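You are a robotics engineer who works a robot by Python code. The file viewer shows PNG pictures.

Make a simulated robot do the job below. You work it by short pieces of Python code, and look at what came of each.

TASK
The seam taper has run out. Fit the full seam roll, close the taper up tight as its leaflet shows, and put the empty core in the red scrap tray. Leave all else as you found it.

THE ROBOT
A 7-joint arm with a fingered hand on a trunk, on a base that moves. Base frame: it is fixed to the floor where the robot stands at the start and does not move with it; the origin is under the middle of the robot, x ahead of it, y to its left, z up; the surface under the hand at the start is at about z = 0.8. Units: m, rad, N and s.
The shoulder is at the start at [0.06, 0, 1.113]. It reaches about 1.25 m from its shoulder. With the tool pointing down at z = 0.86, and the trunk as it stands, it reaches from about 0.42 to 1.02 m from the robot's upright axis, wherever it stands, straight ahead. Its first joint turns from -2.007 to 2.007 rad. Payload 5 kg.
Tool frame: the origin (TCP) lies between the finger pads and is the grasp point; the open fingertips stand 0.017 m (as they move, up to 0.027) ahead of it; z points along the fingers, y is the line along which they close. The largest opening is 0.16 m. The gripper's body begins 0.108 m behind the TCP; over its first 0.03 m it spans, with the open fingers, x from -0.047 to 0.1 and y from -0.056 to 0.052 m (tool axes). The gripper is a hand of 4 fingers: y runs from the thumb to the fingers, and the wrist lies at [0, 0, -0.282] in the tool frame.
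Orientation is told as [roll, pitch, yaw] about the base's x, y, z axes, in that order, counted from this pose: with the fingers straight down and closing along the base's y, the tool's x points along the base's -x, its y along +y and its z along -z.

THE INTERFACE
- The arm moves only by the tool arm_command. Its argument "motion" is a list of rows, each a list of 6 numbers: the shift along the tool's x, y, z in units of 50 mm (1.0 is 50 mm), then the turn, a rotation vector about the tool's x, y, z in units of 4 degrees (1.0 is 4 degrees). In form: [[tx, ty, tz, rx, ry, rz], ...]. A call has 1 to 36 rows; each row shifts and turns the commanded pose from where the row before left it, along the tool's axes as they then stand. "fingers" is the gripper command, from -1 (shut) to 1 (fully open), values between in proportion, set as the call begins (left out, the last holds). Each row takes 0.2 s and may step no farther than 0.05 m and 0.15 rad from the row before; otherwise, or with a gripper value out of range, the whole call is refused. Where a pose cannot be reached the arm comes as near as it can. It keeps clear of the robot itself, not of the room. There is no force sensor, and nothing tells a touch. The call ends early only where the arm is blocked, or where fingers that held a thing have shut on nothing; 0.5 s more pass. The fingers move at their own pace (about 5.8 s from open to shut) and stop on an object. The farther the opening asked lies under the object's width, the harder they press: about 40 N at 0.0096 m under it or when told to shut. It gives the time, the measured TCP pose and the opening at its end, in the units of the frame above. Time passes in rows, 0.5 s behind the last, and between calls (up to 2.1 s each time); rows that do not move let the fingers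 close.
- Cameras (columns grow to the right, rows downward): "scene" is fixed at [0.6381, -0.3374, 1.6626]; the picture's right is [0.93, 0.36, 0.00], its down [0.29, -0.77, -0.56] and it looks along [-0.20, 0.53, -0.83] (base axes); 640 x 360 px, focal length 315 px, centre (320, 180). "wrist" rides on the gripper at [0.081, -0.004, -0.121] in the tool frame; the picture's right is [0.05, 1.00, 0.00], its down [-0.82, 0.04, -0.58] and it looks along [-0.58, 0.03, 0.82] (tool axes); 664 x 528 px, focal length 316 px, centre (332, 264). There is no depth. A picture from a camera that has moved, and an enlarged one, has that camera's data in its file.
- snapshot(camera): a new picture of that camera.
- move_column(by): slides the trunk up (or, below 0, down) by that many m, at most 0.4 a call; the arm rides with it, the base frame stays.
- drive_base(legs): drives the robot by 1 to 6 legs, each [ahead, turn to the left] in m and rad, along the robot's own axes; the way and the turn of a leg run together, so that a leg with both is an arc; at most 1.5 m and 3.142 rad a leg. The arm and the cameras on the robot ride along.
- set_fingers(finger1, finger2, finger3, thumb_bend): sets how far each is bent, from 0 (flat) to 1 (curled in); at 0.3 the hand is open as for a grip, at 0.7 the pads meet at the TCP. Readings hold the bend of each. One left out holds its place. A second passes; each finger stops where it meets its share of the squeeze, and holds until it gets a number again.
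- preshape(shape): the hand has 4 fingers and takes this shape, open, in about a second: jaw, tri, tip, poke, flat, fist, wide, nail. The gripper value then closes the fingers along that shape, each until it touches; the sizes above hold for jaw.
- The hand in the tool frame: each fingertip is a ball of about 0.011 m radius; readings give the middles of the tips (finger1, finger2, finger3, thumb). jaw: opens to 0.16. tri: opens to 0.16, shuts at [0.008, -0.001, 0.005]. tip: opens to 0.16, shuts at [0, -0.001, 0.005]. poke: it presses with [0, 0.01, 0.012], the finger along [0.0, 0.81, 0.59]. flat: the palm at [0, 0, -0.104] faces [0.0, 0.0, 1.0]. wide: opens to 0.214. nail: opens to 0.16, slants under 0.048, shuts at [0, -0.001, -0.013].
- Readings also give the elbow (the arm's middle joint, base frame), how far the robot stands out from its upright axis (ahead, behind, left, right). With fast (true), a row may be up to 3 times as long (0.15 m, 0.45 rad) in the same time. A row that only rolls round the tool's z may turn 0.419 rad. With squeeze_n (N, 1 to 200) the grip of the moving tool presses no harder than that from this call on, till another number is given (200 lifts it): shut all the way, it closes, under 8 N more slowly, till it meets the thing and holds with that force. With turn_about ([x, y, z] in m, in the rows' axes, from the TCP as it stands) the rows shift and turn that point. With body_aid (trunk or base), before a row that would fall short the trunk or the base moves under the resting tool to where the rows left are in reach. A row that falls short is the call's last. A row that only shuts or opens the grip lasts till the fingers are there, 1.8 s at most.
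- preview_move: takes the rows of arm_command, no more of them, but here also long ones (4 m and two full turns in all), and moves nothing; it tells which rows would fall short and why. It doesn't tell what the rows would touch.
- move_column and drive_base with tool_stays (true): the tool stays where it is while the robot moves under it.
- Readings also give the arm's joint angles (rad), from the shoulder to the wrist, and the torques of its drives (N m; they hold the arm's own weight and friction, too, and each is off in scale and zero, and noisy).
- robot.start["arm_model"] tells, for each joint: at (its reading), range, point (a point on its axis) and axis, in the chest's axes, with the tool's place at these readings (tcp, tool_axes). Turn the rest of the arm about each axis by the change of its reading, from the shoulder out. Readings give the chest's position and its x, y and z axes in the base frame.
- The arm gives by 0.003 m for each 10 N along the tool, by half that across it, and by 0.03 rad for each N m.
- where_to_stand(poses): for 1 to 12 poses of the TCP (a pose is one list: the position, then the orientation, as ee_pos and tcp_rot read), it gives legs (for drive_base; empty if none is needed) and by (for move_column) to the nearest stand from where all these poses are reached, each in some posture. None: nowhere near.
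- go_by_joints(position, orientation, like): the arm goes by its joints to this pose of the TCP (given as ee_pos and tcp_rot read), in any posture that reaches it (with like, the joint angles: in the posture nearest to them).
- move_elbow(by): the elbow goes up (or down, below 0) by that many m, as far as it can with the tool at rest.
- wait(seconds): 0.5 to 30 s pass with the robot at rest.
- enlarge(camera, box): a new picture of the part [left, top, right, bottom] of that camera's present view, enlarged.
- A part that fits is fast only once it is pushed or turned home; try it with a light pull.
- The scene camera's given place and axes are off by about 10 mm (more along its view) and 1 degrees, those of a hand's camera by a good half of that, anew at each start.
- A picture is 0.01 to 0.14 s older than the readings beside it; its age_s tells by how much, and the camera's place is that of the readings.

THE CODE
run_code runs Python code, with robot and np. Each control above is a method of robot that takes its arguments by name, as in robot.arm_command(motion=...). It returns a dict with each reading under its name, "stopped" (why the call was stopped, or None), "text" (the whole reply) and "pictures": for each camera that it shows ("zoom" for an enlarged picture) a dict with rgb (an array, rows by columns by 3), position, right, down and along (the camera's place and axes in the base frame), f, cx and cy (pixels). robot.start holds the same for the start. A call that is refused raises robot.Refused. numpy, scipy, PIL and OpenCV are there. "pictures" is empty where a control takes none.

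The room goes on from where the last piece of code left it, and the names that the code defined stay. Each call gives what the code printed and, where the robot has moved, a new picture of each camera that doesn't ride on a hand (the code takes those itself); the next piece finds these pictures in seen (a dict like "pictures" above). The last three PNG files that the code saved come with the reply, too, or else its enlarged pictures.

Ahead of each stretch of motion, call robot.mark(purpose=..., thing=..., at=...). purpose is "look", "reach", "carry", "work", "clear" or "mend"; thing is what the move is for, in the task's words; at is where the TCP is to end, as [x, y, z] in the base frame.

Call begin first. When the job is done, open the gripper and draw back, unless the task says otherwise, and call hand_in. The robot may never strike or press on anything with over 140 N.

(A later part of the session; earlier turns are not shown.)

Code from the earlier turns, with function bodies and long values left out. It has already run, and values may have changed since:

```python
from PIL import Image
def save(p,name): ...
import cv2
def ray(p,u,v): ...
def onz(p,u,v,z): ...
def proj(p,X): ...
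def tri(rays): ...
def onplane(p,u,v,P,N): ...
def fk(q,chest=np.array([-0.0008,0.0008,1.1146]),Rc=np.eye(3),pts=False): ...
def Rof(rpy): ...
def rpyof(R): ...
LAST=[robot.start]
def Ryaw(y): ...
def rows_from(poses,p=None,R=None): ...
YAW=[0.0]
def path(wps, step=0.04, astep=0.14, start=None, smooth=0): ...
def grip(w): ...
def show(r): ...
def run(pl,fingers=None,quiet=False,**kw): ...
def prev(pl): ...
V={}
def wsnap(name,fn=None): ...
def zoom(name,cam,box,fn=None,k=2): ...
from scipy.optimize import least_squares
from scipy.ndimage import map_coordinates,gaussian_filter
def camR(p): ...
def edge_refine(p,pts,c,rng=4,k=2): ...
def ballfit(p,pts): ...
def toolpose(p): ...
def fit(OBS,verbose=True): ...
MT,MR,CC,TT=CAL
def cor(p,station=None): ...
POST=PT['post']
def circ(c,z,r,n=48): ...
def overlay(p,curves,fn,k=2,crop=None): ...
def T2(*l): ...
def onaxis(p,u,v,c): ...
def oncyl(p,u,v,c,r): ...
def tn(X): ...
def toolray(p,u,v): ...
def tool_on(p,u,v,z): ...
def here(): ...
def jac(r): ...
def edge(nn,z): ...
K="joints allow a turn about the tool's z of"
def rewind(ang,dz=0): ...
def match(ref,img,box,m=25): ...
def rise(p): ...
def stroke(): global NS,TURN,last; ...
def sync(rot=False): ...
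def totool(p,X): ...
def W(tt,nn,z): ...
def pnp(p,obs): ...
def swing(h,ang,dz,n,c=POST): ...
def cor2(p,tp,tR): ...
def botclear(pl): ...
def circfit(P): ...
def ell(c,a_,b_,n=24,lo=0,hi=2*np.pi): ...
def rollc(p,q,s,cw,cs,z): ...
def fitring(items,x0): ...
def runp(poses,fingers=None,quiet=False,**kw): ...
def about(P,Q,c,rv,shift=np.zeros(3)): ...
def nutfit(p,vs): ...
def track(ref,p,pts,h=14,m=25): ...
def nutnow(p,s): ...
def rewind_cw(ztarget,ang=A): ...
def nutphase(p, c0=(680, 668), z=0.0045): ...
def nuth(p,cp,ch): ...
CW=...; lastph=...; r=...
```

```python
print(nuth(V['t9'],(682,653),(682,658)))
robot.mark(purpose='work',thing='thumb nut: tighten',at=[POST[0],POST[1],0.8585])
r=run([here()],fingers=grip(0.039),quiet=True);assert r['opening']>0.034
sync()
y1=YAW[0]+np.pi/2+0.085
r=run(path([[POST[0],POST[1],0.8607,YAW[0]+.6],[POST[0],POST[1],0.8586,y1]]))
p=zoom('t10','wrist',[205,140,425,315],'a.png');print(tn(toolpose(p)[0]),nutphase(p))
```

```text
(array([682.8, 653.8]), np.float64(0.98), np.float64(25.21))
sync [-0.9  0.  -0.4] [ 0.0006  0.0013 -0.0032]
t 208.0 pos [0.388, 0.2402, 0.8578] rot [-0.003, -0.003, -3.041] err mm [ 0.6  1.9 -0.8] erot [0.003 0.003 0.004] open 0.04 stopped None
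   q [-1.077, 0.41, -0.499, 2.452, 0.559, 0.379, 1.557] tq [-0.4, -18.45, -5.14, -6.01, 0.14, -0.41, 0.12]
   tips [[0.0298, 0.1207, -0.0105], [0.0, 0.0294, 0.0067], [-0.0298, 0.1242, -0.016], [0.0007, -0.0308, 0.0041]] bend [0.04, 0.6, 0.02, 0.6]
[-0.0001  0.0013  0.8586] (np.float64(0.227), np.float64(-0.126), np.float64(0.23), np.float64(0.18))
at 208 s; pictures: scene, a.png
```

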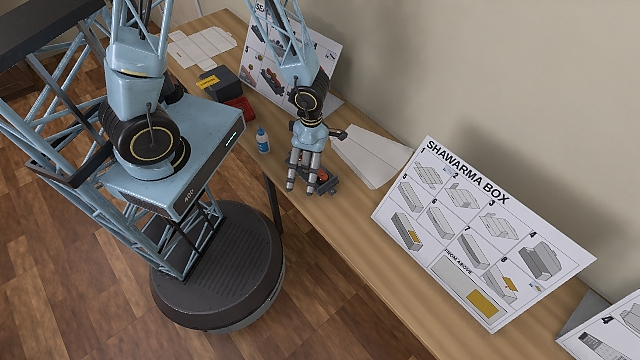

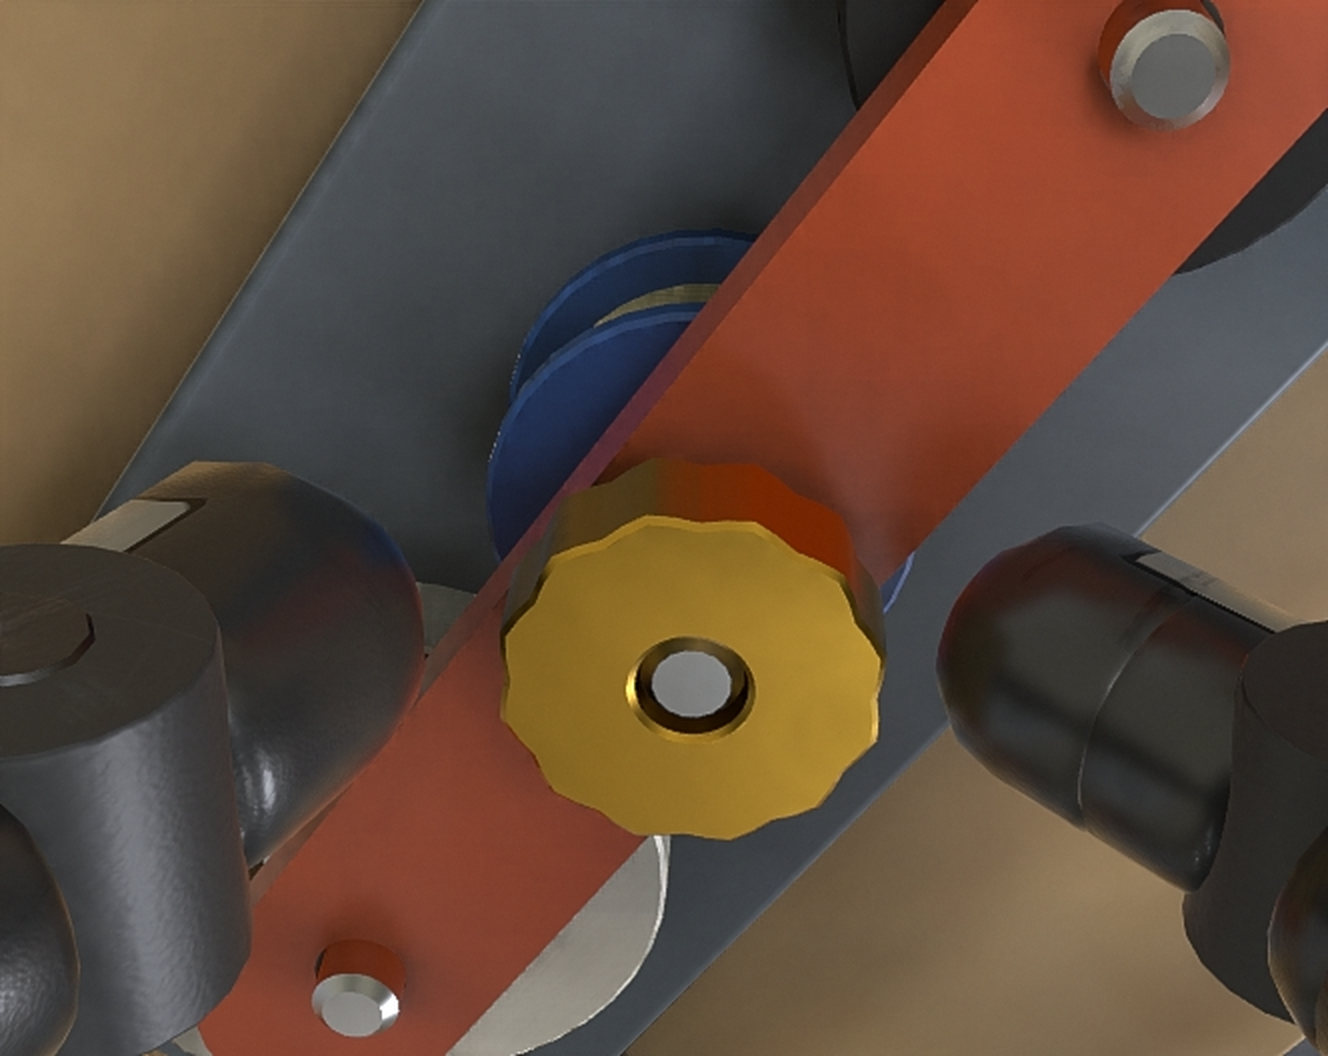

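```python
def postc(p):
    d,sc_=match(V['t10']['rgb'],p['rgb'],(310,314,382,376),60);return np.array([690,689])+2*d
print(tool_on(p,690,689,0.0022))
r=run([here()],fingers=-1,squeeze_n=22)
p=zoom('t11','wrist',[205,140,425,315]);x=nutphase(p,postc(p),.0025);lastph=x[0];print(x,postc(p))
for i in range(12,15):
    r=run([here()+[0,0,0,-.1],here()+[0,0,0,-.2]]);CW+=.2
    p=zoom('t%d'%i,'wrist',[205,140,425,315],'a.png');c0=postc(p);x=nutphase(p,c0,.0025);slip=(x[0]-lastph+np.pi/12+.1)%(np.pi/6)-np.pi/12-.1;lastph=x[0];print(x,'slip',slip,c0)
    if abs(r['joint torques'][6]-.11)>.6 or abs(slip)>.15 or abs(c0[1]-689)>40 or r['stopped']:break
print(YAW)
```

```text
[-0.001   0.0005  0.0022]
t 209.7 pos [0.3876, 0.2378, 0.8583] rot [-0.001, -0.003, -3.043] err mm [ 0.2 -0.5 -0.3] erot [0.001 0.003 0.002] open 0.023 stopped None
   q [-1.079, 0.412, -0.501, 2.452, 0.559, 0.379, 1.56] tq [-1.13, -18.51, -3.92, -6.83, 0.27, -0.42, 0.25]
   tips [[0.0303, 0.1072, -0.0013], [0.0007, 0.0212, 0.0061], [-0.0297, 0.111, -0.0034], [0.0003, -0.0243, 0.0032]] bend [0.16, 0.65, 0.14, 0.64]
(np.float64(-0.258), np.float64(-0.168), np.float64(0.31), np.float64(0.08)) [681.4668 690.9108]
t 210.5 pos [0.3876, 0.2378, 0.8585] rot [0.003, -0.004, 3.041] err mm [ 0.2 -0.5 -0.1] erot [-0.003  0.004  0.003] open 0.0229 stopped None
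   q [-1.129, 0.424, -0.557, 2.45, 0.604, 0.393, 1.719] tq [-1.61, -18.64, -3.71, -7.28, 0.56, -0.38, 0.4]
   tips [[0.0296, 0.0948, 0.0038], [-0.0009, 0.0218, 0.0059], [-0.0303, 0.0962, 0.004], [-0.0006, -0.0237, 0.0046]] bend [0.27, 0.65, 0.26, 0.64]
(np.float64(0.207), np.float64(0.215), np.float64(0.31), np.float64(0.08)) slip -0.05859877559829882 [684.5842 688.1883]
t 211.3 pos [0.3876, 0.2378, 0.8586] rot [0.004, 0.003, 2.847] err mm [ 0.2 -0.5  0. ] erot [-0.005 -0.002  0.009] open 0.0226 stopped None
   q [-1.178, 0.435, -0.607, 2.452, 0.649, 0.4, 1.871] tq [-1.48, -18.86, -4.06, -7.29, 0.75, -0.02, 0.39]
   tips [[0.0296, 0.0948, 0.0038], [-0.0009, 0.0218, 0.0059], [-0.0299, 0.0953, 0.0037], [0.0002, -0.0242, 0.0044]] bend [0.27, 0.64, 0.27, 0.64]
(np.float64(0.159), np.float64(0.069), np.float64(0.38), np.float64(0.1)) slip -0.048000000000000015 [686.1786 687.9747]
t 212.1 pos [0.3876, 0.2377, 0.8585] rot [0.001, -0.001, 2.651] err mm [ 0.2 -0.6 -0.1] erot [-0.     0.001  0.013] open 0.0226 stopped None
   q [-1.208, 0.447, -0.648, 2.452, 0.703, 0.417, 2.011] tq [-1.77, -18.97, -2.98, -6.71, 1.03, 0.55, 0.51]
   tips [[0.0296, 0.0948, 0.0038], [-0.0007, 0.0224, 0.0069], [-0.0299, 0.0953, 0.0037], [0.0002, -0.0242, 0.0044]] bend [0.27, 0.64, 0.27, 0.64]
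(np.float64(0.095), np.float64(-0.062), np.float64(0.36), np.float64(0.06)) slip -0.06400000000000003 [687.5002 688.0088]
[np.float64(-3.6448614867340616)]
at 212 s; pictures: scene, a.png
```

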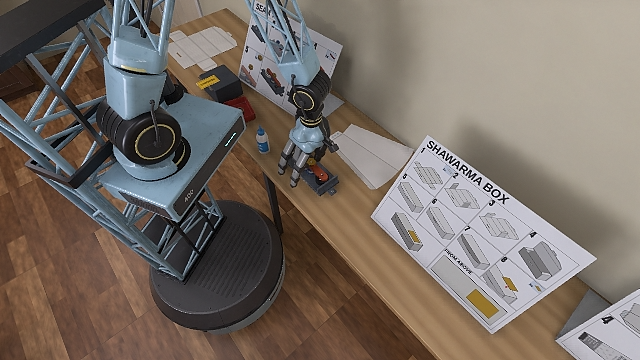

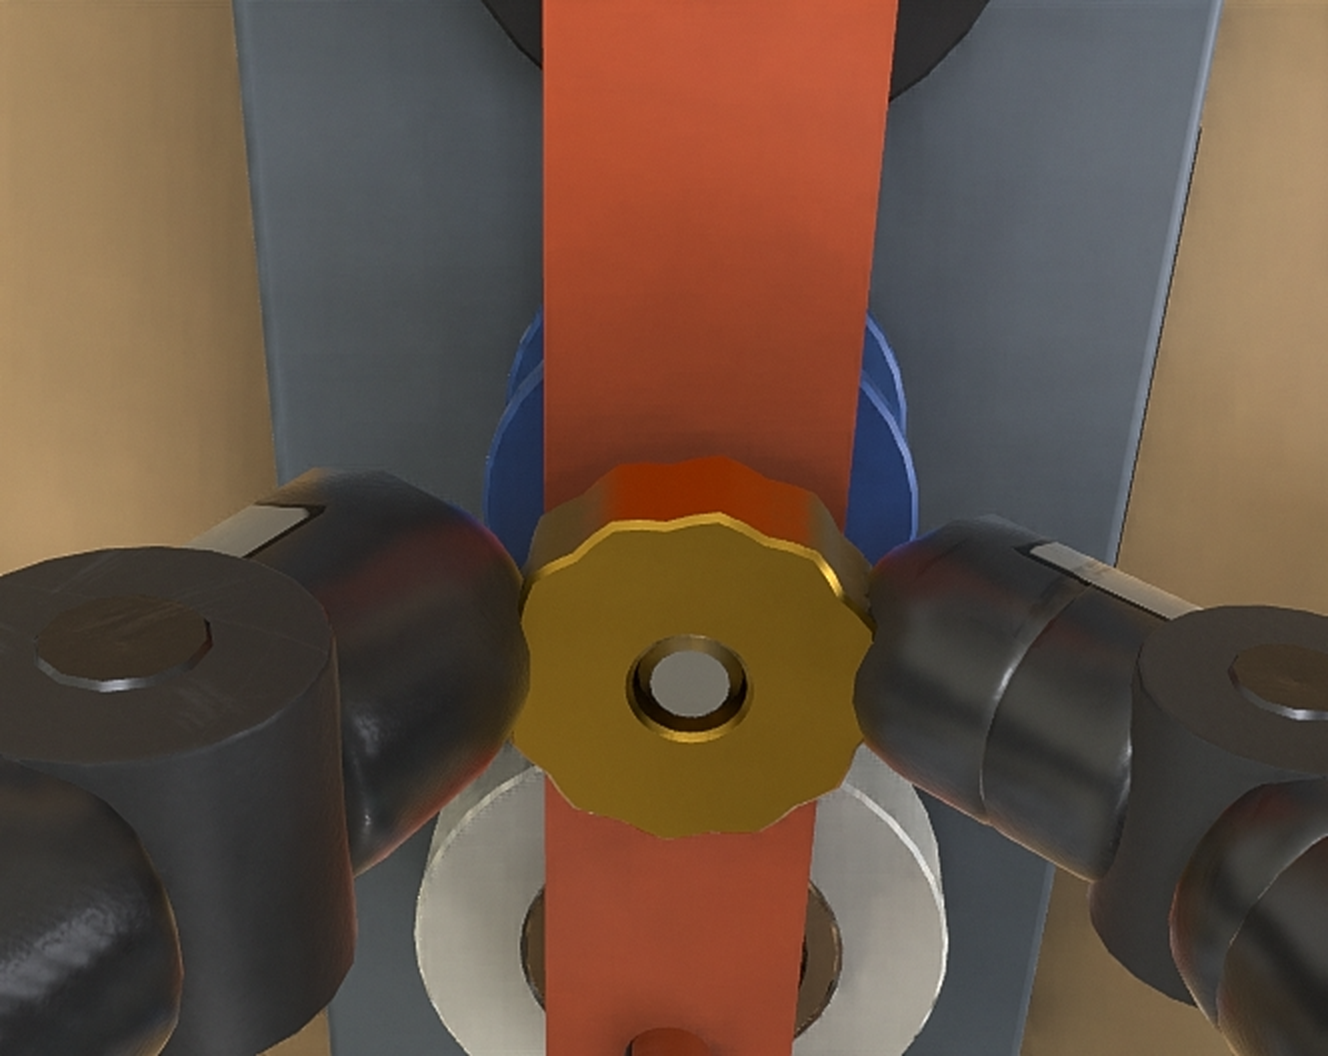

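```python
for i in range(15,18):
    r=run([here()+[0,0,0,-.09],here()+[0,0,0,-.18]]);CW+=.18
    p=zoom('t%d'%i,'wrist',[205,140,425,315],'a.png');c0=postc(p);x=nutphase(p,c0,.0025);slip=(x[0]-lastph+np.pi/12+.1)%(np.pi/6)-np.pi/12-.1;lastph=x[0];print(x,'slip',slip,c0)
    if abs(r['joint torques'][6]-.11)>.6 or abs(slip)>.13 or abs(c0[1]-689)>40 or r['stopped']:break
print(YAW)
```

```text
t 213.0 pos [0.3909, 0.2359, 0.8592] rot [0.001, 0.003, 2.463] err mm [ 3.5 -2.4  0.6] erot [-0.003 -0.002  0.005] open 0.0219 stopped None
   q [-1.244, 0.461, -0.696, 2.45, 0.744, 0.431, 2.155] tq [-5.02, -19.12, 1.66, -6.71, 1.45, 2.59, 0.34]
   tips [[0.0296, 0.0948, 0.0038], [-0.0007, 0.0224, 0.0069], [-0.0299, 0.0953, 0.0037], [-0.0002, -0.0224, 0.0032]] bend [0.27, 0.64, 0.27, 0.64]
(np.float64(-0.102), np.float64(-0.054), np.float64(0.36), np.float64(0.08)) slip -0.197 [685.3046 727.265 ]
[np.float64(-3.824861486734062)]
at 213 s; pictures: scene, a.png
```

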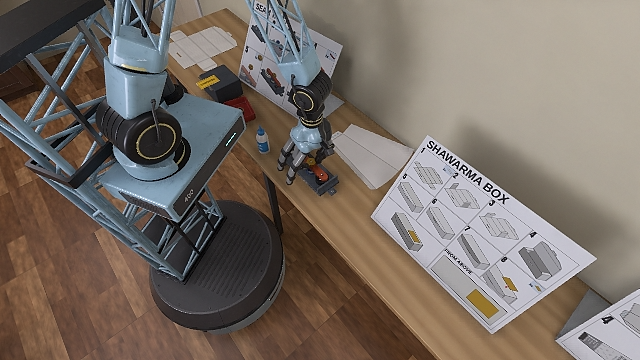

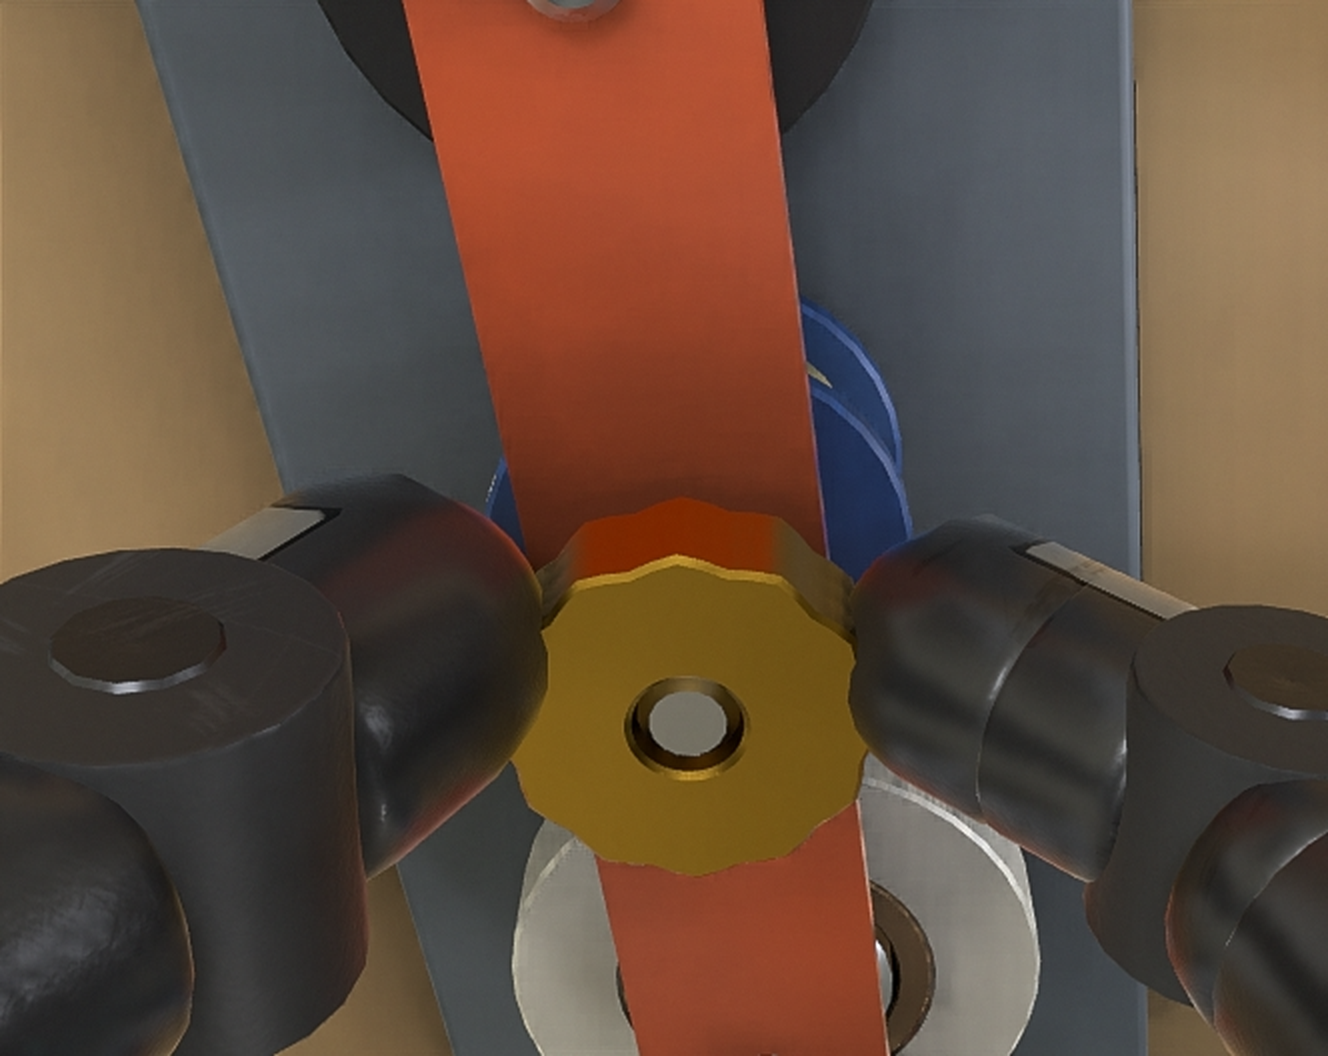

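```python
fin=np.r_[W(0.035,0.03,0.985),YAW[0]]
robot.mark(purpose='clear',thing='seam taper',at=fin[:3].tolist())
r=run([here()],fingers=grip(0.045));assert r['opening']>0.036
p=zoom('t20','wrist',[205,140,425,315]);print(nutphase(p,postc(p),.0025))
pl=path([here()+[0,0,0.06,0],fin],step=.022,smooth=1)
pr=robot.preview_move(motion=rows_from([(w[:3],Ryaw(w[3])) for w in pl]));assert 'every row is in reach' in pr['text'],pr['text']
r=run(pl,fingers=1)
p=wsnap('wend','a.png');s=zoom('send','scene',[280,140,344,200],'b.png');s=zoom('send2','scene',[200,80,290,160],'c.png')
```

```text
t 214.7 pos [0.3885, 0.2387, 0.8582] rot [0.0, -0.004, 2.459] err mm [ 1.1  0.4 -0.4] erot [0.003 0.003 0.001] open 0.0459 stopped None
   q [-1.246, 0.459, -0.691, 2.454, 0.75, 0.431, 2.159] tq [-0.32, -17.57, -5.91, -5.18, 0.08, -0.41, 0.09]
   tips [[0.03, 0.1232, -0.012], [0.0001, 0.0324, 0.0059], [-0.0299, 0.1248, -0.0137], [-0.0002, -0.0355, 0.0047]] bend [0.02, 0.59, 0.02, 0.58]
(np.float64(-0.112), np.float64(-0.047), np.float64(0.37), np.float64(0.08))
t 216.6 pos [0.4333, 0.2486, 0.9851] rot [0.0, -0.004, 2.459] err mm [0.9 0.5 0.1] erot [0.003 0.003 0.001] open 0.1587 stopped None
   q [-1.494, 0.286, -1.014, 2.293, 0.372, 0.731, 2.47] tq [-0.39, -13.03, -5.83, -9.41, 0.11, -0.45, 0.07]
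   tips [[0.0301, 0.1255, -0.0145], [-0.0003, 0.0901, 0.0081], [-0.0299, 0.1239, -0.0152], [-0.0001, -0.0903, 0.0049]] bend [0.01, 0.3, 0.02, 0.32]
at 217 s; pictures: scene, a.png, b.png, c.png
```

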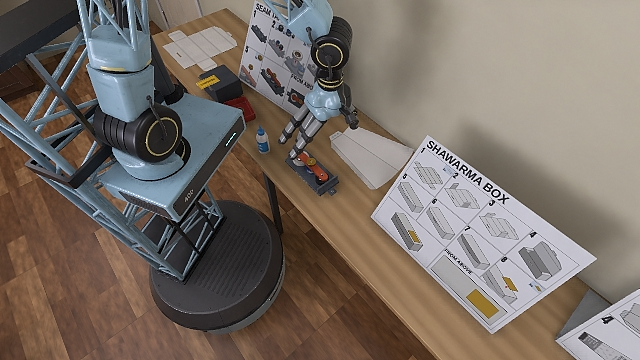

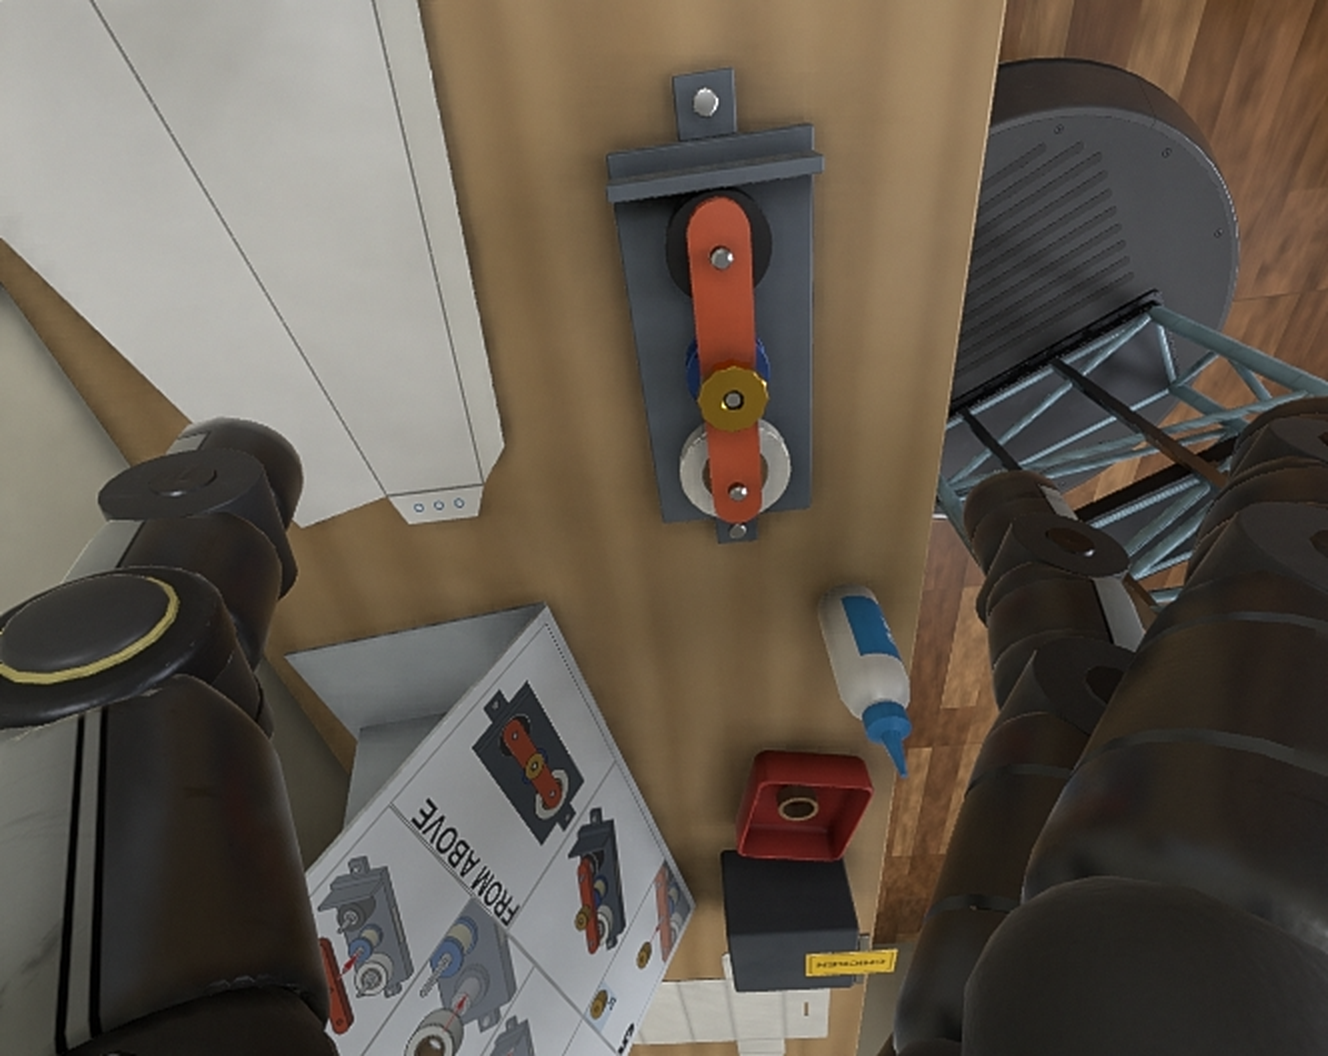

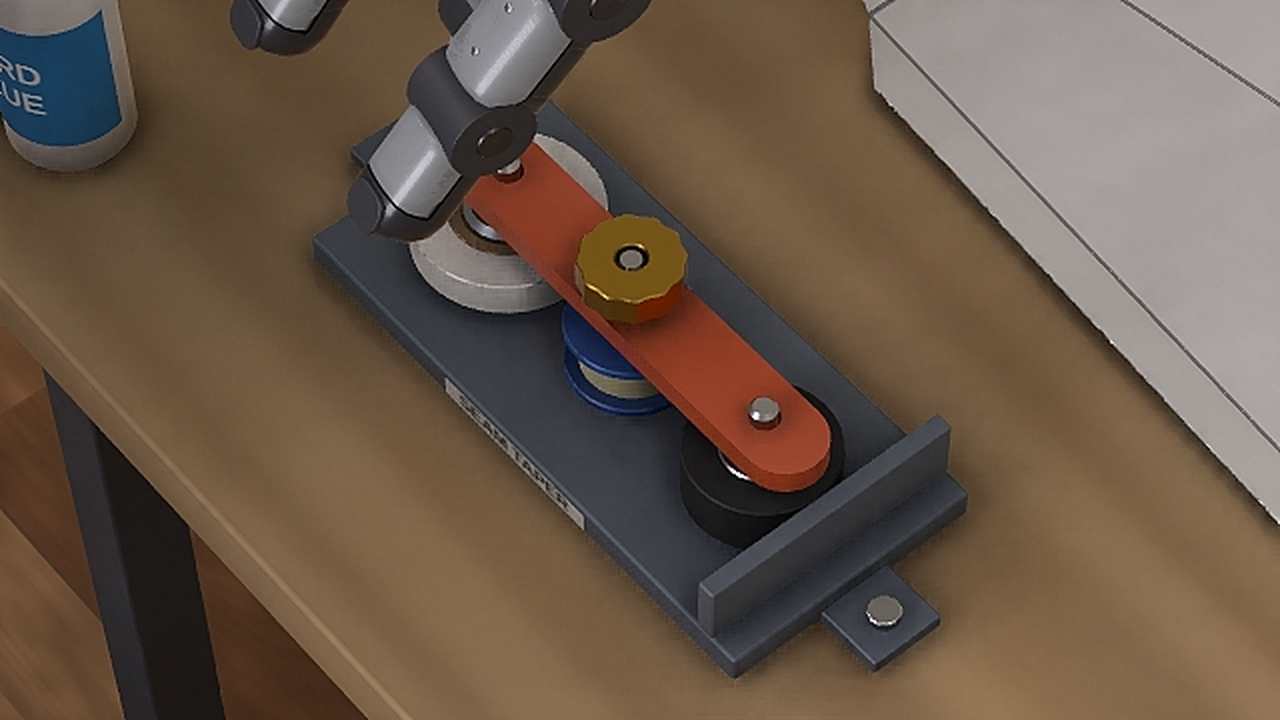

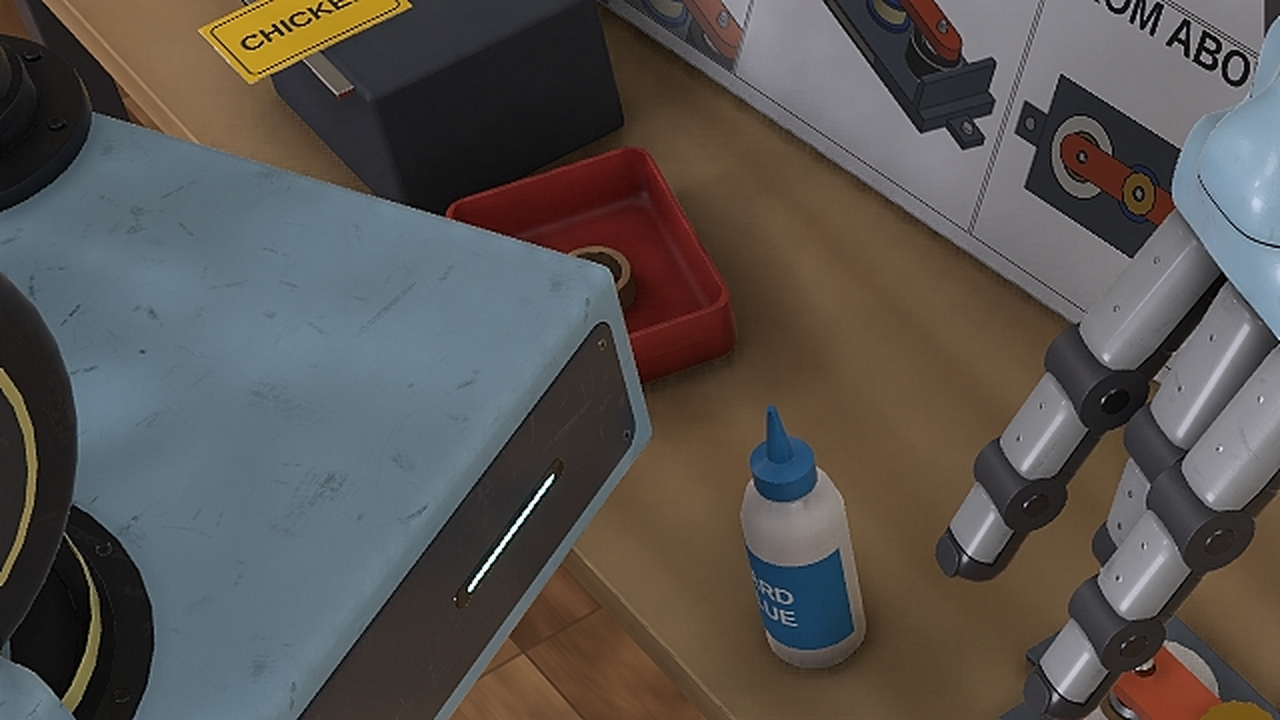

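Request:
hand_in()

```text
Handed in.
```

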